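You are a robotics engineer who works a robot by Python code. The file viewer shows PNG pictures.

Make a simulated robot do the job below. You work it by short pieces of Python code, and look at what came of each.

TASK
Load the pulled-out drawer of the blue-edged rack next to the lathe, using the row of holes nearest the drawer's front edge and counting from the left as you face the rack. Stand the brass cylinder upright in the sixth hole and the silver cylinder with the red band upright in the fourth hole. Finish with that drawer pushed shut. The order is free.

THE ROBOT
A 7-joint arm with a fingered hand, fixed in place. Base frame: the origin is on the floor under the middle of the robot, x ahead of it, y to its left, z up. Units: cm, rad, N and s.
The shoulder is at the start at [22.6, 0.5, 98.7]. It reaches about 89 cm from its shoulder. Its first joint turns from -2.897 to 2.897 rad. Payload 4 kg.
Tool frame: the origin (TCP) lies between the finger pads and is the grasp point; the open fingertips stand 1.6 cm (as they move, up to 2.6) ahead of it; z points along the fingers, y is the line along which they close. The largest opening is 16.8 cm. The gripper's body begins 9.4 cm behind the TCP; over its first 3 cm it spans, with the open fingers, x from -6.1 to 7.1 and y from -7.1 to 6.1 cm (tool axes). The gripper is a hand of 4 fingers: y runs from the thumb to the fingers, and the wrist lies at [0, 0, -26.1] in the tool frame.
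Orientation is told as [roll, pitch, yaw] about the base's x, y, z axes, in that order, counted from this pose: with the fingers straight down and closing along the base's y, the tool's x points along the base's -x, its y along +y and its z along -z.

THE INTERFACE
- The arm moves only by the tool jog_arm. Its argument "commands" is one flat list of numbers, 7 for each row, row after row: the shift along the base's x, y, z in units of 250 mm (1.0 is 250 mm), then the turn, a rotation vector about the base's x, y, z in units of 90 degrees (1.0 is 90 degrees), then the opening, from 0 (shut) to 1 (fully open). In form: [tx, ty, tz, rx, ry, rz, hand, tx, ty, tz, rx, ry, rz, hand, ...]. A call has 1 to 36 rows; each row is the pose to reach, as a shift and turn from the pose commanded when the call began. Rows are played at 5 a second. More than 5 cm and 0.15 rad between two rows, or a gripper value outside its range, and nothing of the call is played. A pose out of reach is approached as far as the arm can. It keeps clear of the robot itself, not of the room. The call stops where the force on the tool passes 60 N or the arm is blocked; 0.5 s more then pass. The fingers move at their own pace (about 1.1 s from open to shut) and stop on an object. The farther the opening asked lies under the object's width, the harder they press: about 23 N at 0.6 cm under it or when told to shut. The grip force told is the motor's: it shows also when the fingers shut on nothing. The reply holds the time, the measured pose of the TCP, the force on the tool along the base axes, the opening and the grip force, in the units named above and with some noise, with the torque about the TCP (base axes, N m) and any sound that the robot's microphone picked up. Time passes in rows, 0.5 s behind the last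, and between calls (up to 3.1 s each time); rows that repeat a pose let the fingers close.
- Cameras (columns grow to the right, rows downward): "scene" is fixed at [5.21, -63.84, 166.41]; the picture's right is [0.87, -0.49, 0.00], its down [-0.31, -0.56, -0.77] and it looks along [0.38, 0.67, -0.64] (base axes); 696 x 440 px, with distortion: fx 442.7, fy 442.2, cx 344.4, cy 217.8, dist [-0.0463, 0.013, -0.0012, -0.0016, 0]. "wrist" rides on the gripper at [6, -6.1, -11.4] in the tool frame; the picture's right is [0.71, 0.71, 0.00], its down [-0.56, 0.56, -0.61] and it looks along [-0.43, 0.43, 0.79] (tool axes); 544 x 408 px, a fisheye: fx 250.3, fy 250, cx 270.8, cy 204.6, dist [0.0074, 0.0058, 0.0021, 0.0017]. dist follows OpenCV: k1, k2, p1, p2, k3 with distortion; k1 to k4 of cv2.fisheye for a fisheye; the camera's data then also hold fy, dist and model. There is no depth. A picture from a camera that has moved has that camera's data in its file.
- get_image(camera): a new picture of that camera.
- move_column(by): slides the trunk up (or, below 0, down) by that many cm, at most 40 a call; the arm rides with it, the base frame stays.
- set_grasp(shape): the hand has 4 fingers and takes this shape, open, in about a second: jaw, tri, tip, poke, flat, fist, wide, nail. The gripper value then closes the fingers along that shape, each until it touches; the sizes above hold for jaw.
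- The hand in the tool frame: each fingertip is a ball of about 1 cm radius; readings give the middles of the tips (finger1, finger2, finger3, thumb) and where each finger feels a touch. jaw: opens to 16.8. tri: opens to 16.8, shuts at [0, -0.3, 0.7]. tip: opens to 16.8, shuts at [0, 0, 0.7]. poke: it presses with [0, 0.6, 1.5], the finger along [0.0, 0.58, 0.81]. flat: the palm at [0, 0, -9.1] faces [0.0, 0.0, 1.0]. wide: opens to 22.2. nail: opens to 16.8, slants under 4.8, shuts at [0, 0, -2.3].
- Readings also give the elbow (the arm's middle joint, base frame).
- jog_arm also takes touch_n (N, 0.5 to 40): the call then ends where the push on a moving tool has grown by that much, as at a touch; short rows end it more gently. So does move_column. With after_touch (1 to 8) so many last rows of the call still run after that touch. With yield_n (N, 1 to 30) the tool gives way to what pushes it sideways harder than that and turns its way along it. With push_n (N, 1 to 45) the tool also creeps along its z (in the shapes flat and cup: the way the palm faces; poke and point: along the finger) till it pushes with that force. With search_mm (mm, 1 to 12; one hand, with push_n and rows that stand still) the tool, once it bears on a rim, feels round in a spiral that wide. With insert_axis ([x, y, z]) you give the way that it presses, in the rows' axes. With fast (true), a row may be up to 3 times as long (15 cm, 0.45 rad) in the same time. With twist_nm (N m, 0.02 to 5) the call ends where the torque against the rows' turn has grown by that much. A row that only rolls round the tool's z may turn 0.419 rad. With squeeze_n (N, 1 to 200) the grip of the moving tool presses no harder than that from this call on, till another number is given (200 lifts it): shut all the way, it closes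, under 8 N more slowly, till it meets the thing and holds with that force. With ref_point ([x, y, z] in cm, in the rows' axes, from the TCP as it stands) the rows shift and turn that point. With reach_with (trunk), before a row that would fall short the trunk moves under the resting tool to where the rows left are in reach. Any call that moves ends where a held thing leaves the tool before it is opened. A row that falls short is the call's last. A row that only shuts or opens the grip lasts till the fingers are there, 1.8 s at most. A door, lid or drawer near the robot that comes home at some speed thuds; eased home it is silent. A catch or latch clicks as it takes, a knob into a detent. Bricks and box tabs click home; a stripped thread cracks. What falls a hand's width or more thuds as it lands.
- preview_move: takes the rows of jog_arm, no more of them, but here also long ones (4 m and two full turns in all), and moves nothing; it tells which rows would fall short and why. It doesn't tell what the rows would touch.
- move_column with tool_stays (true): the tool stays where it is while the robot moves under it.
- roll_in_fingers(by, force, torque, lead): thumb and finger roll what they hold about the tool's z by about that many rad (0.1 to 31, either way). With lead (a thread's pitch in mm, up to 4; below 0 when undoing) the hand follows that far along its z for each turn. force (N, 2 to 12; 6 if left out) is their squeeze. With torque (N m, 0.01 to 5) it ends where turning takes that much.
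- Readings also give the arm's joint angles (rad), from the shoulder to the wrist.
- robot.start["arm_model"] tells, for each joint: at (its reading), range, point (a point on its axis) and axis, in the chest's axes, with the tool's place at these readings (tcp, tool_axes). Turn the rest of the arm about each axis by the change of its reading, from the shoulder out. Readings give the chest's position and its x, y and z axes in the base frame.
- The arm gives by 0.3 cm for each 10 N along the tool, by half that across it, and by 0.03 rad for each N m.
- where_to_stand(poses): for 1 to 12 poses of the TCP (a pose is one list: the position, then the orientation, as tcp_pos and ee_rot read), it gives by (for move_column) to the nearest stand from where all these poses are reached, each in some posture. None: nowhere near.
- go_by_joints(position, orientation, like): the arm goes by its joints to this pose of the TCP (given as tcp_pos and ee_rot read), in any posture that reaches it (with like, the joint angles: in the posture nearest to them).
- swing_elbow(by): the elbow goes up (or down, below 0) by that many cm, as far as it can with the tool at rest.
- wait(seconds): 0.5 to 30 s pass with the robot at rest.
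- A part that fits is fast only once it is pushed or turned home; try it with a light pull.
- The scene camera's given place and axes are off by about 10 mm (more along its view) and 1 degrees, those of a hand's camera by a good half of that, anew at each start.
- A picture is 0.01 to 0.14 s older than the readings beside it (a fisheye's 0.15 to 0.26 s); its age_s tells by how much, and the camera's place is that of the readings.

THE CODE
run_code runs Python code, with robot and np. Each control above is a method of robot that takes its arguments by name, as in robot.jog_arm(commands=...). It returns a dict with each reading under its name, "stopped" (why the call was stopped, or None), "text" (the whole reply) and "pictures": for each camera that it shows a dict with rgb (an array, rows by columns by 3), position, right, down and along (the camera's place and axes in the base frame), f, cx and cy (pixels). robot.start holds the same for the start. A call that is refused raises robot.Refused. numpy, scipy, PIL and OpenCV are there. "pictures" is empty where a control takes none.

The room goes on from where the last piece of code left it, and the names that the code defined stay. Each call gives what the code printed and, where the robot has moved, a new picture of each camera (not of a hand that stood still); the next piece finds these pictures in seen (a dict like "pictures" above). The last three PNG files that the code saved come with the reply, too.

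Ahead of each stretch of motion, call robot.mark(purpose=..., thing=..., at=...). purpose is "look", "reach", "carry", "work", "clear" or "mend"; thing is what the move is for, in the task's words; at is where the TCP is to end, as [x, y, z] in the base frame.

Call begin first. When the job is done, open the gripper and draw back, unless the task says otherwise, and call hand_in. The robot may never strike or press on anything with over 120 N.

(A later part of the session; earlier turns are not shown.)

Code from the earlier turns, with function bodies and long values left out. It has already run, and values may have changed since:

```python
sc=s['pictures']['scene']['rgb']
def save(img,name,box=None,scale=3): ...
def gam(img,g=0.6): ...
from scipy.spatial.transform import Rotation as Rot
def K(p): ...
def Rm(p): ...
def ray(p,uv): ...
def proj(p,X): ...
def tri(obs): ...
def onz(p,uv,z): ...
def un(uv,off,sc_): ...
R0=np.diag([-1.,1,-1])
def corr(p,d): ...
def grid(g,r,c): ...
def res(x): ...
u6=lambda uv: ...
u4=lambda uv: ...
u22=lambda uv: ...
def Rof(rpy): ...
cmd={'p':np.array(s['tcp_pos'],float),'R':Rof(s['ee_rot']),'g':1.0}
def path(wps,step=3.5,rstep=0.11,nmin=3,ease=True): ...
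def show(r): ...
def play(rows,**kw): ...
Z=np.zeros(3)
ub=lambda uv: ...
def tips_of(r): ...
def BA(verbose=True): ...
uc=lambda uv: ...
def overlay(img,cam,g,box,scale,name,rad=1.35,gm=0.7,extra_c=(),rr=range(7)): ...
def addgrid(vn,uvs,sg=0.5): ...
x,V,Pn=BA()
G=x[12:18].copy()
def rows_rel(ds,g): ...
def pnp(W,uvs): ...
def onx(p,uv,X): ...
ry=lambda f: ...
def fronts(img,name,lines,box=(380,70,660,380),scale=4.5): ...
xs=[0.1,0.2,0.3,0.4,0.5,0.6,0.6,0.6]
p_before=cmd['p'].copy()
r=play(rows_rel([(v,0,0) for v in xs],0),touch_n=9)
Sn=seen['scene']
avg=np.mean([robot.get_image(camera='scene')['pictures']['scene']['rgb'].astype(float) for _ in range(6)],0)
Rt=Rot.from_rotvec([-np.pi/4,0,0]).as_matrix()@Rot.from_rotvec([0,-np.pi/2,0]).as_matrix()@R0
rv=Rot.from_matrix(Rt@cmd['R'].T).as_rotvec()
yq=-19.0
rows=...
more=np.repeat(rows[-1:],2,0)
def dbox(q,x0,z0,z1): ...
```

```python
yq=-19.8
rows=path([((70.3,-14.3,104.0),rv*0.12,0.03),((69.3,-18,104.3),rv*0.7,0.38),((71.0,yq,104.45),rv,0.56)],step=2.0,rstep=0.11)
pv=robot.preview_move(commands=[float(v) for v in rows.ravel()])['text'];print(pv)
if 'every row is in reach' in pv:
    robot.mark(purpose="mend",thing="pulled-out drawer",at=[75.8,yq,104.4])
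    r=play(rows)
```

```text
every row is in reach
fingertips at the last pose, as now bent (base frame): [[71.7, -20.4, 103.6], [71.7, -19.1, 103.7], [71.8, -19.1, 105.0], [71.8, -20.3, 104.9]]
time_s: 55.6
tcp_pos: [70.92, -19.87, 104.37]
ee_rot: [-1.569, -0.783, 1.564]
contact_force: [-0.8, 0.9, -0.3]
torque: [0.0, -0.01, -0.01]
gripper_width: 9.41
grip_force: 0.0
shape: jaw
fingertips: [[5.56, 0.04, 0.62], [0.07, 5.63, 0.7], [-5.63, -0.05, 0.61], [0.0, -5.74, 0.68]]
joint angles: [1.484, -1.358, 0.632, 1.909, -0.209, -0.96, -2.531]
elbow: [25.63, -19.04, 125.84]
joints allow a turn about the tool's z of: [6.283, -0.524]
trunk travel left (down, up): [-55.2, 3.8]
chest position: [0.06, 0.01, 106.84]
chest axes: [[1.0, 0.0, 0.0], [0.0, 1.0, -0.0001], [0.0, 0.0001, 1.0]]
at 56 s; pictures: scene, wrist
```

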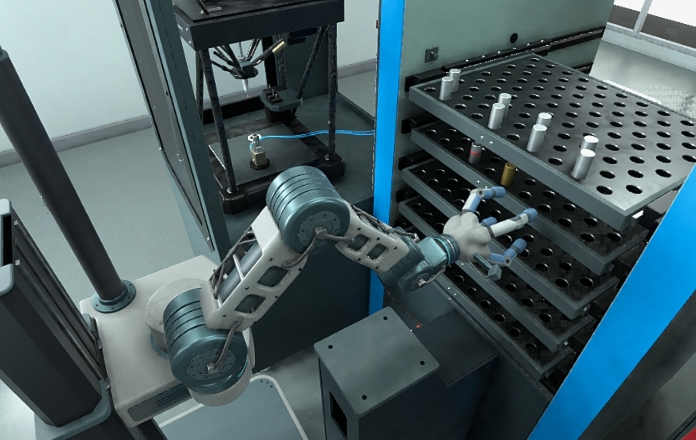

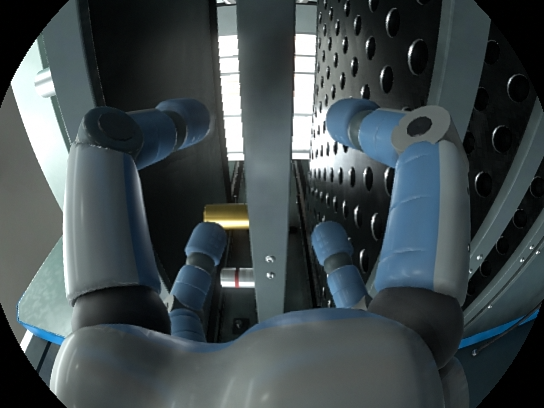

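```python
So=seen['scene'];Wo=seen['wrist'];ro=r
def sceneavg(n=6): return np.mean([robot.get_image(camera='scene')['pictures']['scene']['rgb'].astype(float) for _ in range(n)],0)
avg_o=sceneavg()
save(gam(avg_o,0.55),'a.png',(480,160,650,380),7)
save(gam(Wo['rgb'],0.7),'b.png',None,2.8)
from scipy.ndimage import map_coordinates
def profile(img,z,xs,ys):
    g=img.astype(float).mean(2);out=[]
    for X in xs:
        uv=proj(V['S'],[(X,y,z) for y in ys]);out.append(map_coordinates(g,[uv[:,1],uv[:,0]],order=1).mean())
    return np.array(out)
def holefit(img,z,x_guess,ks,rng=2.0):
    g=np.log(img.astype(float).mean(2)+8);th=np.linspace(0,2*np.pi,24,endpoint=False);circ=np.c_[np.cos(th),np.sin(th),0*th];best=[]
    base=np.array([grid(G,*k) for k in ks])
    for dz in np.arange(-0.6,0.61,0.1):
      for d in np.arange(x_guess-rng,x_guess+rng,0.05):
        C=base+[d-51.0,0,z+dz-G[2]]
        a=proj(V['S'],(C[:,None]+0.9*circ).reshape(-1,3));b=proj(V['S'],(C[:,None]+1.6*circ).reshape(-1,3))
        best.append((map_coordinates(g,[b[:,1],b[:,0]],order=1).mean()-map_coordinates(g,[a[:,1],a[:,0]],order=1).mean(),d,z+dz))
    return np.round(max(best),2)
print('start',holefit(sc,105.84,51,[(0,c) for c in range(10)]+[(1,c) for c in range(10)]))
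print('upper',holefit(avg_o,118.2,73.1,[(0,0),(0,2),(0,3),(0,5),(0,6),(0,8),(0,9),(1,1),(1,2),(1,4),(1,5),(1,7),(1,8),(1,9)]))
print('ours',holefit(avg_o,105.84,75,[(0,0),(0,1),(0,2),(0,4),(0,8),(0,9),(1,8),(1,9)]))
print('below',holefit(avg_o,93.5,73.1,[(0,0),(0,1),(0,7),(0,8),(0,9),(1,8),(1,9)]))
print('below2',holefit(avg_o,81.15,73.1,[(0,0),(0,1),(0,7),(0,8),(0,9),(0,6)]))
```

```text
start [  1.27  50.95 105.64]
upper [  0.85  73.05 118.1 ]
ours [  1.07  74.95 105.64]
below [ 1.11 72.85 93.5 ]
below2 [ 0.85 72.8  81.35]
at 56 s; pictures: a.png, b.png
```

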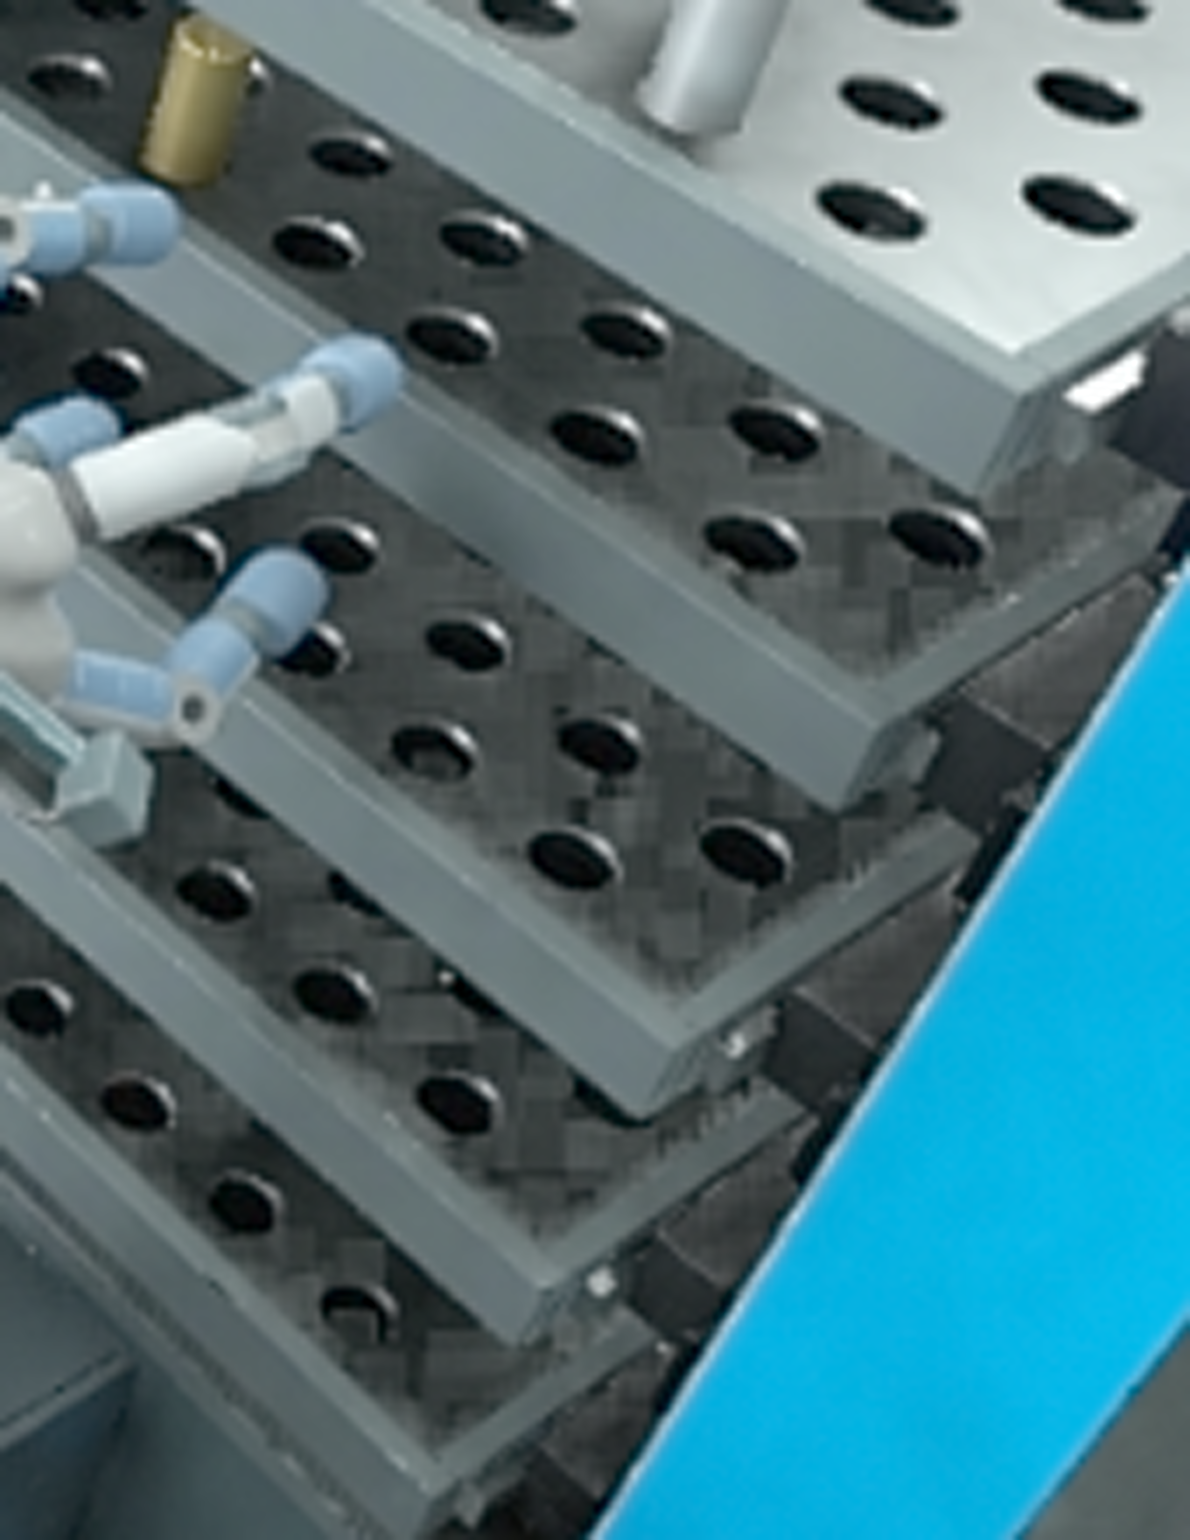

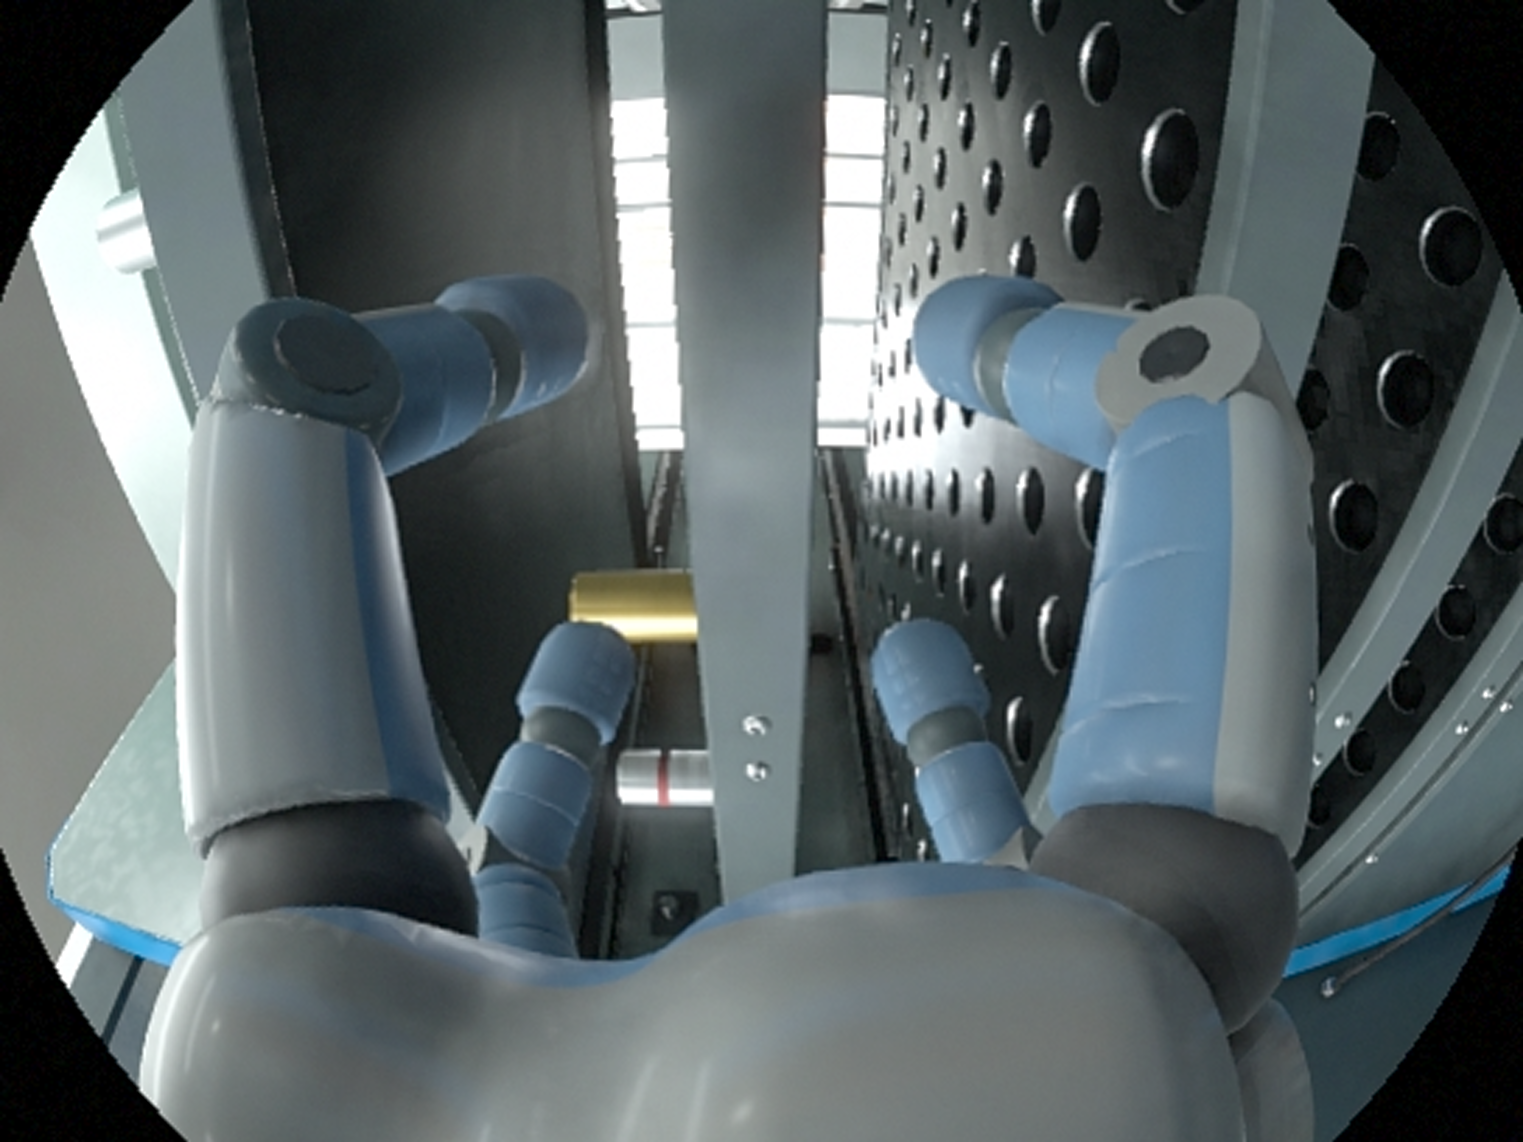

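```python
rows=np.array([[d/25,0,0,0,0,0,g] for d,g in[(1.0,0.55),(2.5,0.53),(3.8,0.51),(4.5,0.5),(4.7,0.48),(4.7,0.0)]])
r=play(rows,squeeze_n=20)
```

```text
time_s: 58.4
tcp_pos: [75.61, -19.77, 104.3]
ee_rot: [-1.569, -0.787, 1.567]
contact_force: [0.6, 0.3, 1.4]
torque: [0.05, 0.0, 0.0]
gripper_width: 5.34
grip_force: 0.2
shape: jaw
fingertips: [[3.56, 0.05, 0.74], [0.02, 3.56, 0.65], [-3.63, 0.01, 0.69], [-0.01, -3.88, 0.78]]
touch: [[2.85, -0.56, 0.56], [-0.59, 2.84, 0.58], [-3.04, 0.63, 0.62], [0.65, -3.21, 0.56]]
joint angles: [1.377, -1.258, 0.712, 1.756, -0.183, -0.887, -2.498]
elbow: [28.71, -18.61, 124.49]
joints allow a turn about the tool's z of: [6.283, -0.524]
trunk travel left (down, up): [-55.2, 3.8]
chest position: [0.06, -0.01, 106.83]
chest axes: [[1.0, 0.0, 0.0], [0.0, 1.0, 0.0001], [0.0, -0.0001, 1.0]]
at 58 s; pictures: scene, wrist
```

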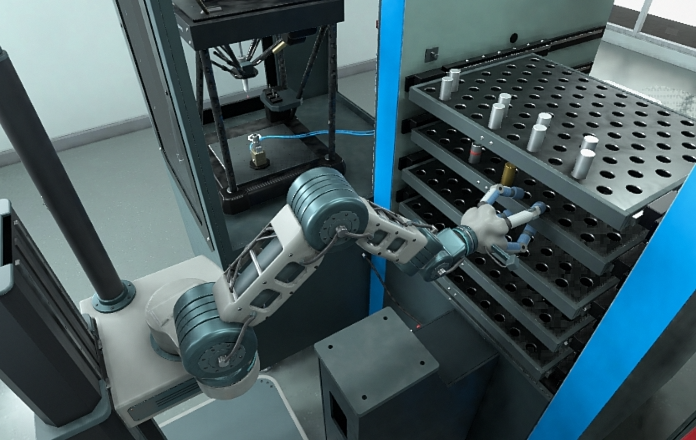

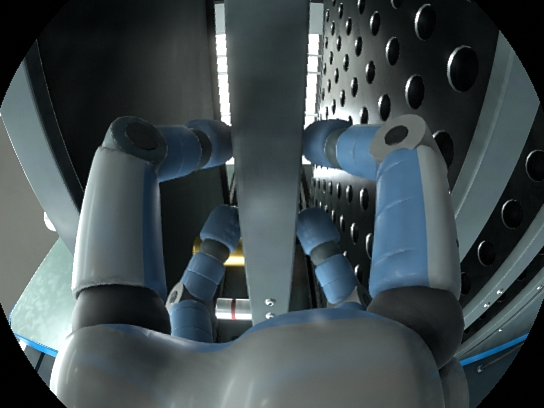

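```python
p_before=cmd['p'].copy()
xs=[0,0,-0.15,-0.4,-0.7,-1.0,-1.3,-1.55,-1.75,-1.9,-2.0,-2.05,-2.05,-2.05]
r=play(rows_rel([(v,0,0) for v in xs],0),touch_n=18)
im=sceneavg(4)
print('ours',holefit(im,105.84,73.5,[(0,0),(0,1),(0,2),(0,4),(0,8),(0,9),(1,8),(1,9)]))
```

```text
time_s: 61.3
tcp_pos: [74.16, -19.74, 104.28]
ee_rot: [-1.578, -0.787, 1.577]
contact_force: [12.4, -0.8, 2.4]
mean force: [13.02, -1.07, 2.72]
torque: [0.05, -0.14, 0.08]
gripper_width: 5.16
grip_force: 20.4
shape: jaw
fingertips: [[2.9, 0.04, 0.52], [0.02, 2.85, 0.45], [-3.11, -0.06, 0.56], [0.02, -3.14, 0.39]]
touch: [[2.65, -0.39, -0.04], [-0.41, 2.68, -0.02], [-2.85, 0.42, 0.19], [0.32, -2.91, 0.05]]
joint angles: [1.414, -1.292, 0.688, 1.808, -0.202, -0.923, -2.517]
elbow: [27.92, -18.63, 124.75]
joints allow a turn about the tool's z of: [6.283, -0.524]
trunk travel left (down, up): [-55.2, 3.8]
chest position: [0.12, -0.05, 106.92]
chest axes: [[1.0, 0.0003, -0.0012], [-0.0003, 1.0, 0.0001], [0.0012, -0.0001, 1.0]]
heard: click
ours [  1.1   72.7  105.74]
at 61 s; pictures: scene, wrist
```

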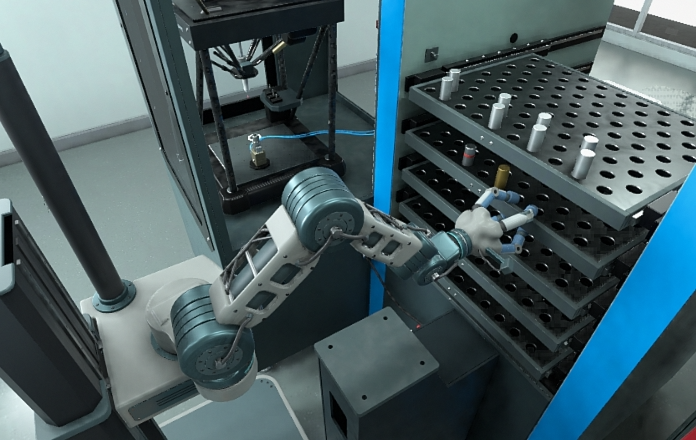

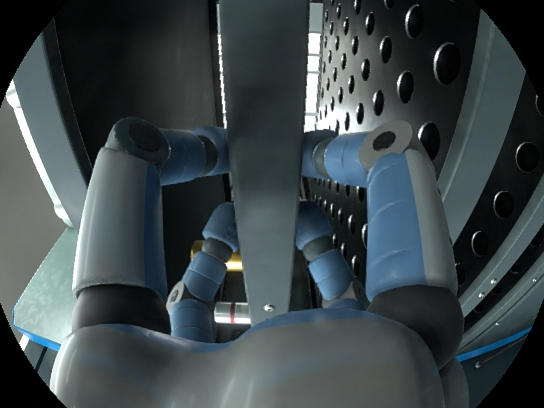

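```python
robot.mark(purpose="clear",thing="drawer",at=[62.0,yq,105.0])
rows=np.array([[d/25,0,0,0,0,0,g] for d,g in[(0.35,0.0),(0.65,0.0),(0.65,0.0),(0.65,0.56)]])
r=play(rows)
im=sceneavg(6)
print('ours',holefit(im,105.84,73.1,[(0,0),(0,1),(0,2),(0,4),(0,8),(0,9),(1,8),(1,9)],rng=1.2))
```

```text
time_s: 63.0
tcp_pos: [74.29, -19.76, 104.22]
ee_rot: [-1.569, -0.787, 1.566]
contact_force: [0.3, 0.2, -0.9]
mean force: [-0.06, 0.37, 0.14]
torque: [0.01, 0.0, 0.0]
gripper_width: 9.5
grip_force: 0.1
shape: jaw
fingertips: [[5.71, -0.03, 0.69], [0.0, 5.73, 0.65], [-5.7, 0.02, 0.63], [-0.03, -5.78, 0.61]]
joint angles: [1.405, -1.285, 0.688, 1.805, -0.195, -0.911, -2.51]
elbow: [28.04, -18.53, 124.53]
joints allow a turn about the tool's z of: [6.283, -0.524]
trunk travel left (down, up): [-55.2, 3.8]
chest position: [0.05, 0.01, 106.93]
chest axes: [[1.0, -0.0002, 0.0], [0.0002, 1.0, 0.0001], [0.0, -0.0001, 1.0]]
ours [  1.12  72.75 105.74]
at 63 s; pictures: scene, wrist
```

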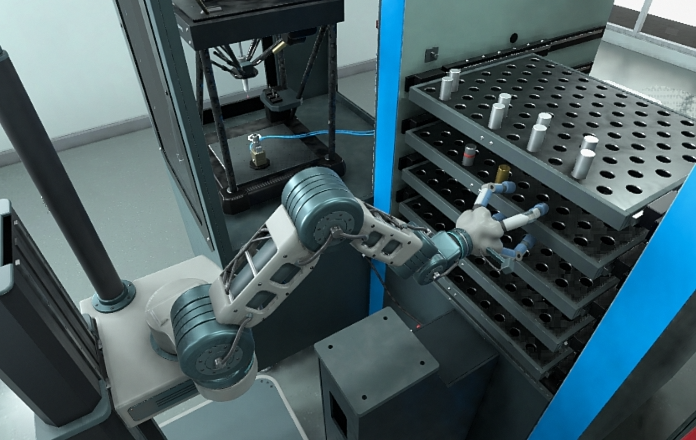

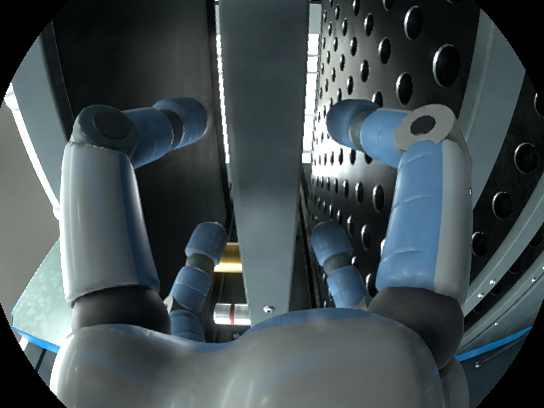

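```python
from scipy.optimize import minimize
def holefit2(img,z,x_guess,ks,fixz=False):
    g=np.log(img.astype(float).mean(2)+8);th=np.linspace(0,2*np.pi,32,endpoint=False);circ=np.c_[np.cos(th),np.sin(th),0*th]
    base=np.array([grid(G,*k) for k in ks])
    def f(v):
        C=base+[v[0]-51.0,0,(z if fixz else v[1])-G[2]]
        a=proj(V['S'],(C[:,None]+1.0*circ).reshape(-1,3));b=proj(V['S'],(C[:,None]+1.5*circ).reshape(-1,3))
        return -(map_coordinates(g,[b[:,1],b[:,0]],order=1).mean()-map_coordinates(g,[a[:,1],a[:,0]],order=1).mean())
    o=minimize(f,[x_guess,z],method='Nelder-Mead',options=dict(initial_simplex=[[x_guess,z],[x_guess+.3,z],[x_guess,z+.3]],xatol=1e-3));return o.x
ks=[(0,0),(0,8),(0,9),(1,8),(1,9)]
for nm,z,xg,img in[('upper',118.1,73,im),('ours',105.7,72.8,im),('below',93.5,72.8,im),('start',105.7,51,sc),('overshot',105.7,75,avg_o)]: print(nm,holefit2(img,z,xg,ks))
save(gam(im,0.55),'a.png',(540,190,650,350),9)
```

```text
upper [ 72.93 118.27]
ours [ 72.8  105.76]
below [72.79 93.61]
start [ 50.95 105.73]
overshot [ 74.88 105.75]
at 63 s; pictures: a.png
```

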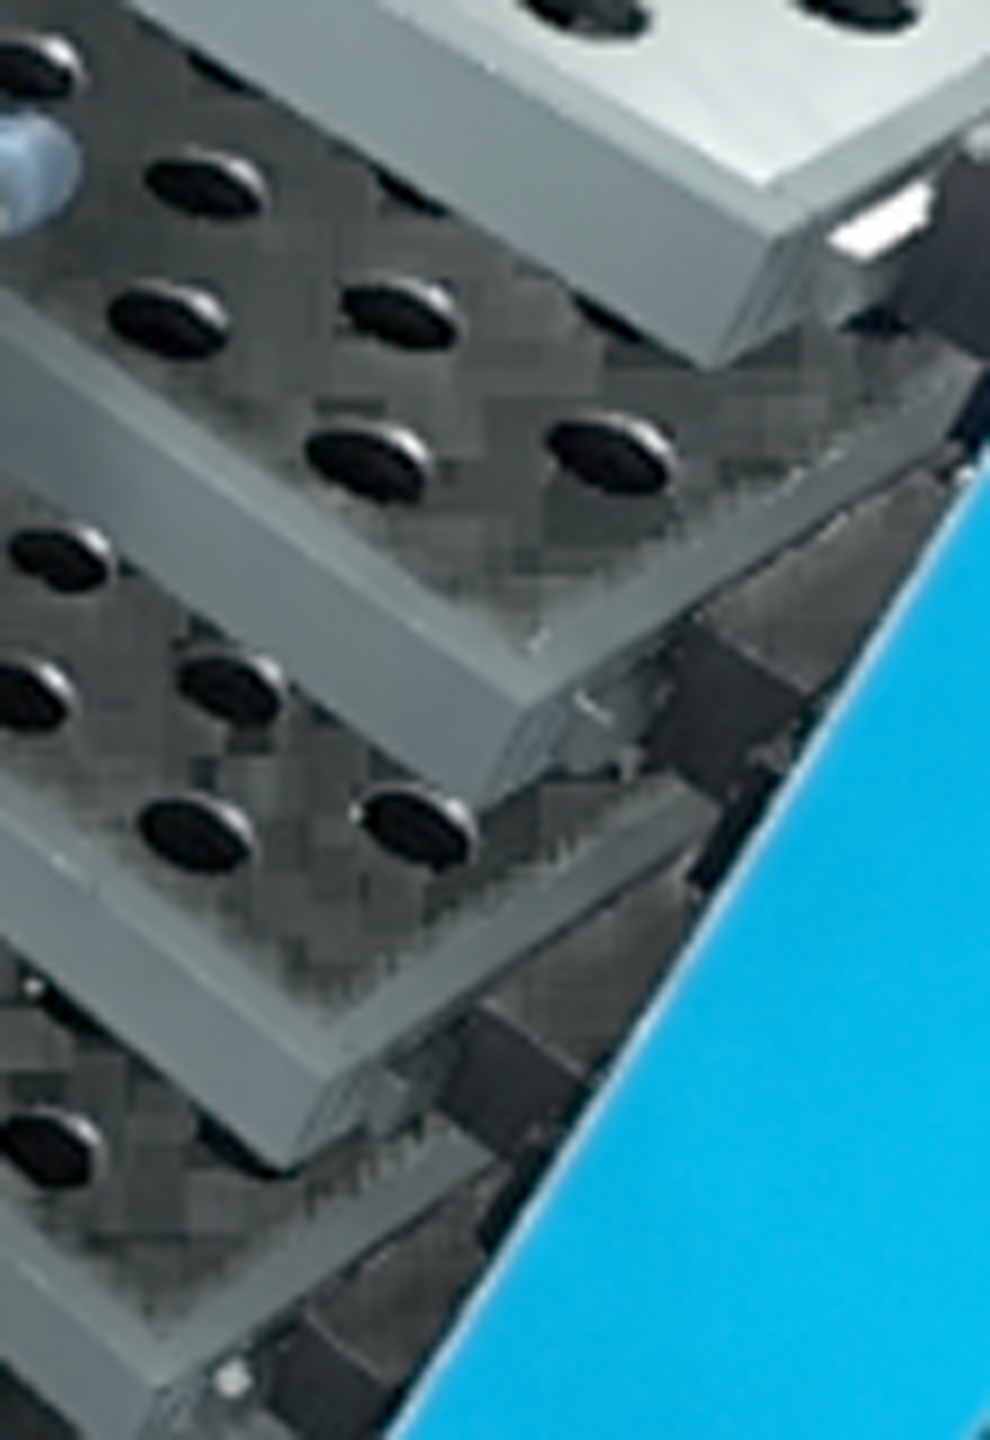

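```python
p=cmd['p'].copy()
rows=path([(p+[-5,0,0],Z,0.58),(p+[-12,0,0.3],Z,0.9)],step=2.8)
pv=robot.preview_move(commands=[float(v) for v in rows.ravel()])['text'];print(pv)
if 'every row is in reach' in pv: r=play(rows)
im=sceneavg(6)
print('ours',holefit2(im,105.7,72.8,ks))
G2=G.copy();G2[0]+=21.85
overlay(im.astype(np.uint8),V['S'],G2,(395,100,625,290),6,'a.png',rad=1.33,rr=[0],extra_c=[(grid(G2,0,3)+[0,0,4.7],1.25),(grid(G2,0,5)+[0,0,4.7],1.25)])
```

```text
every row is in reach
fingertips at the last pose, as now bent (base frame): [[62.9, -23.7, 100.6], [62.9, -15.7, 100.6], [62.9, -15.7, 108.6], [62.9, -23.7, 108.6]]
time_s: 65.1
tcp_pos: [62.29, -19.76, 104.76]
ee_rot: [-1.569, -0.787, 1.565]
contact_force: [-0.3, 0.6, -0.8]
torque: [-0.01, -0.01, 0.02]
gripper_width: 14.85
grip_force: 0.0
shape: jaw
fingertips: [[8.56, -0.02, 0.66], [0.05, 8.47, 0.58], [-8.36, 0.04, 0.6], [-0.03, -8.5, 0.65]]
joint angles: [1.714, -1.536, 0.518, 2.129, -0.354, -1.047, -2.667]
elbow: [19.63, -19.28, 128.25]
joints allow a turn about the tool's z of: [6.283, -0.349]
trunk travel left (down, up): [-55.2, 3.8]
chest position: [0.06, 0.02, 106.93]
chest axes: [[1.0, 0.0, -0.0001], [0.0, 1.0, 0.0], [0.0001, 0.0, 1.0]]
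ours [ 72.79 105.77]
at 65 s; pictures: scene, wrist, a.png
```

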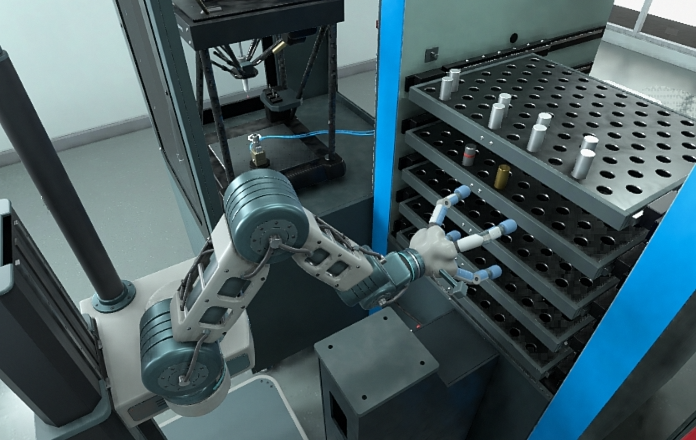

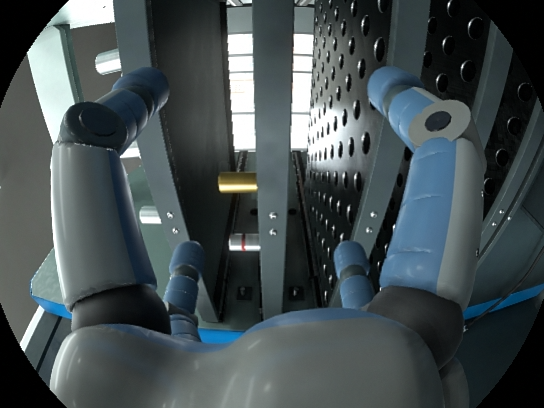

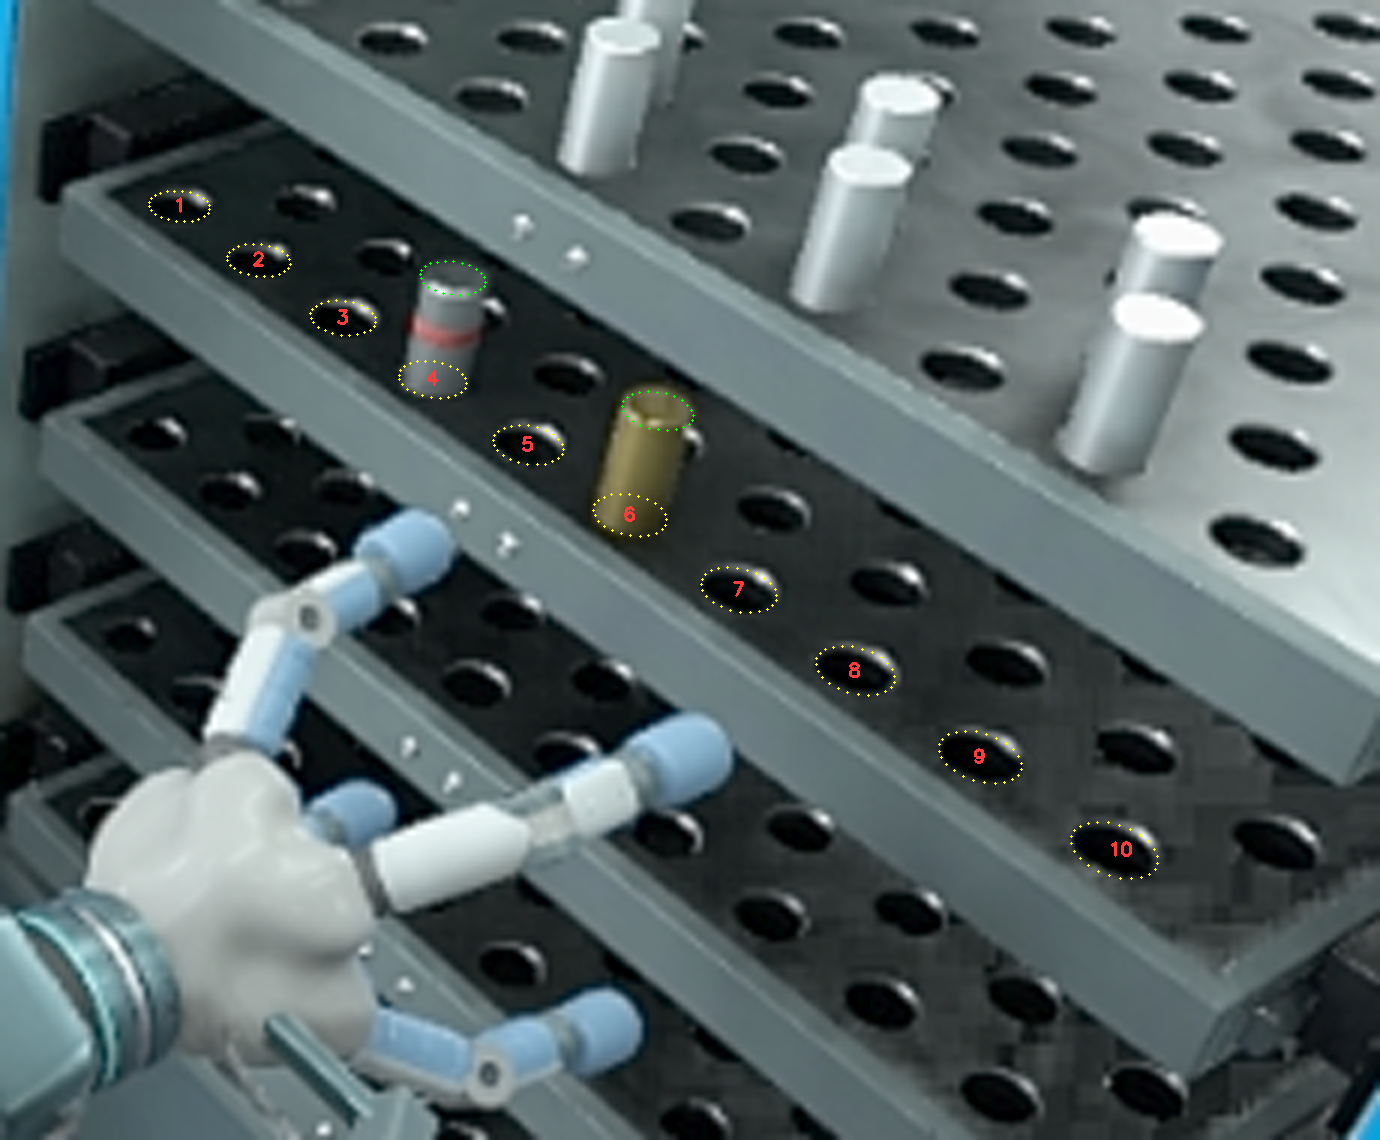

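Request:
hand_in()

```text
Handed in.
```

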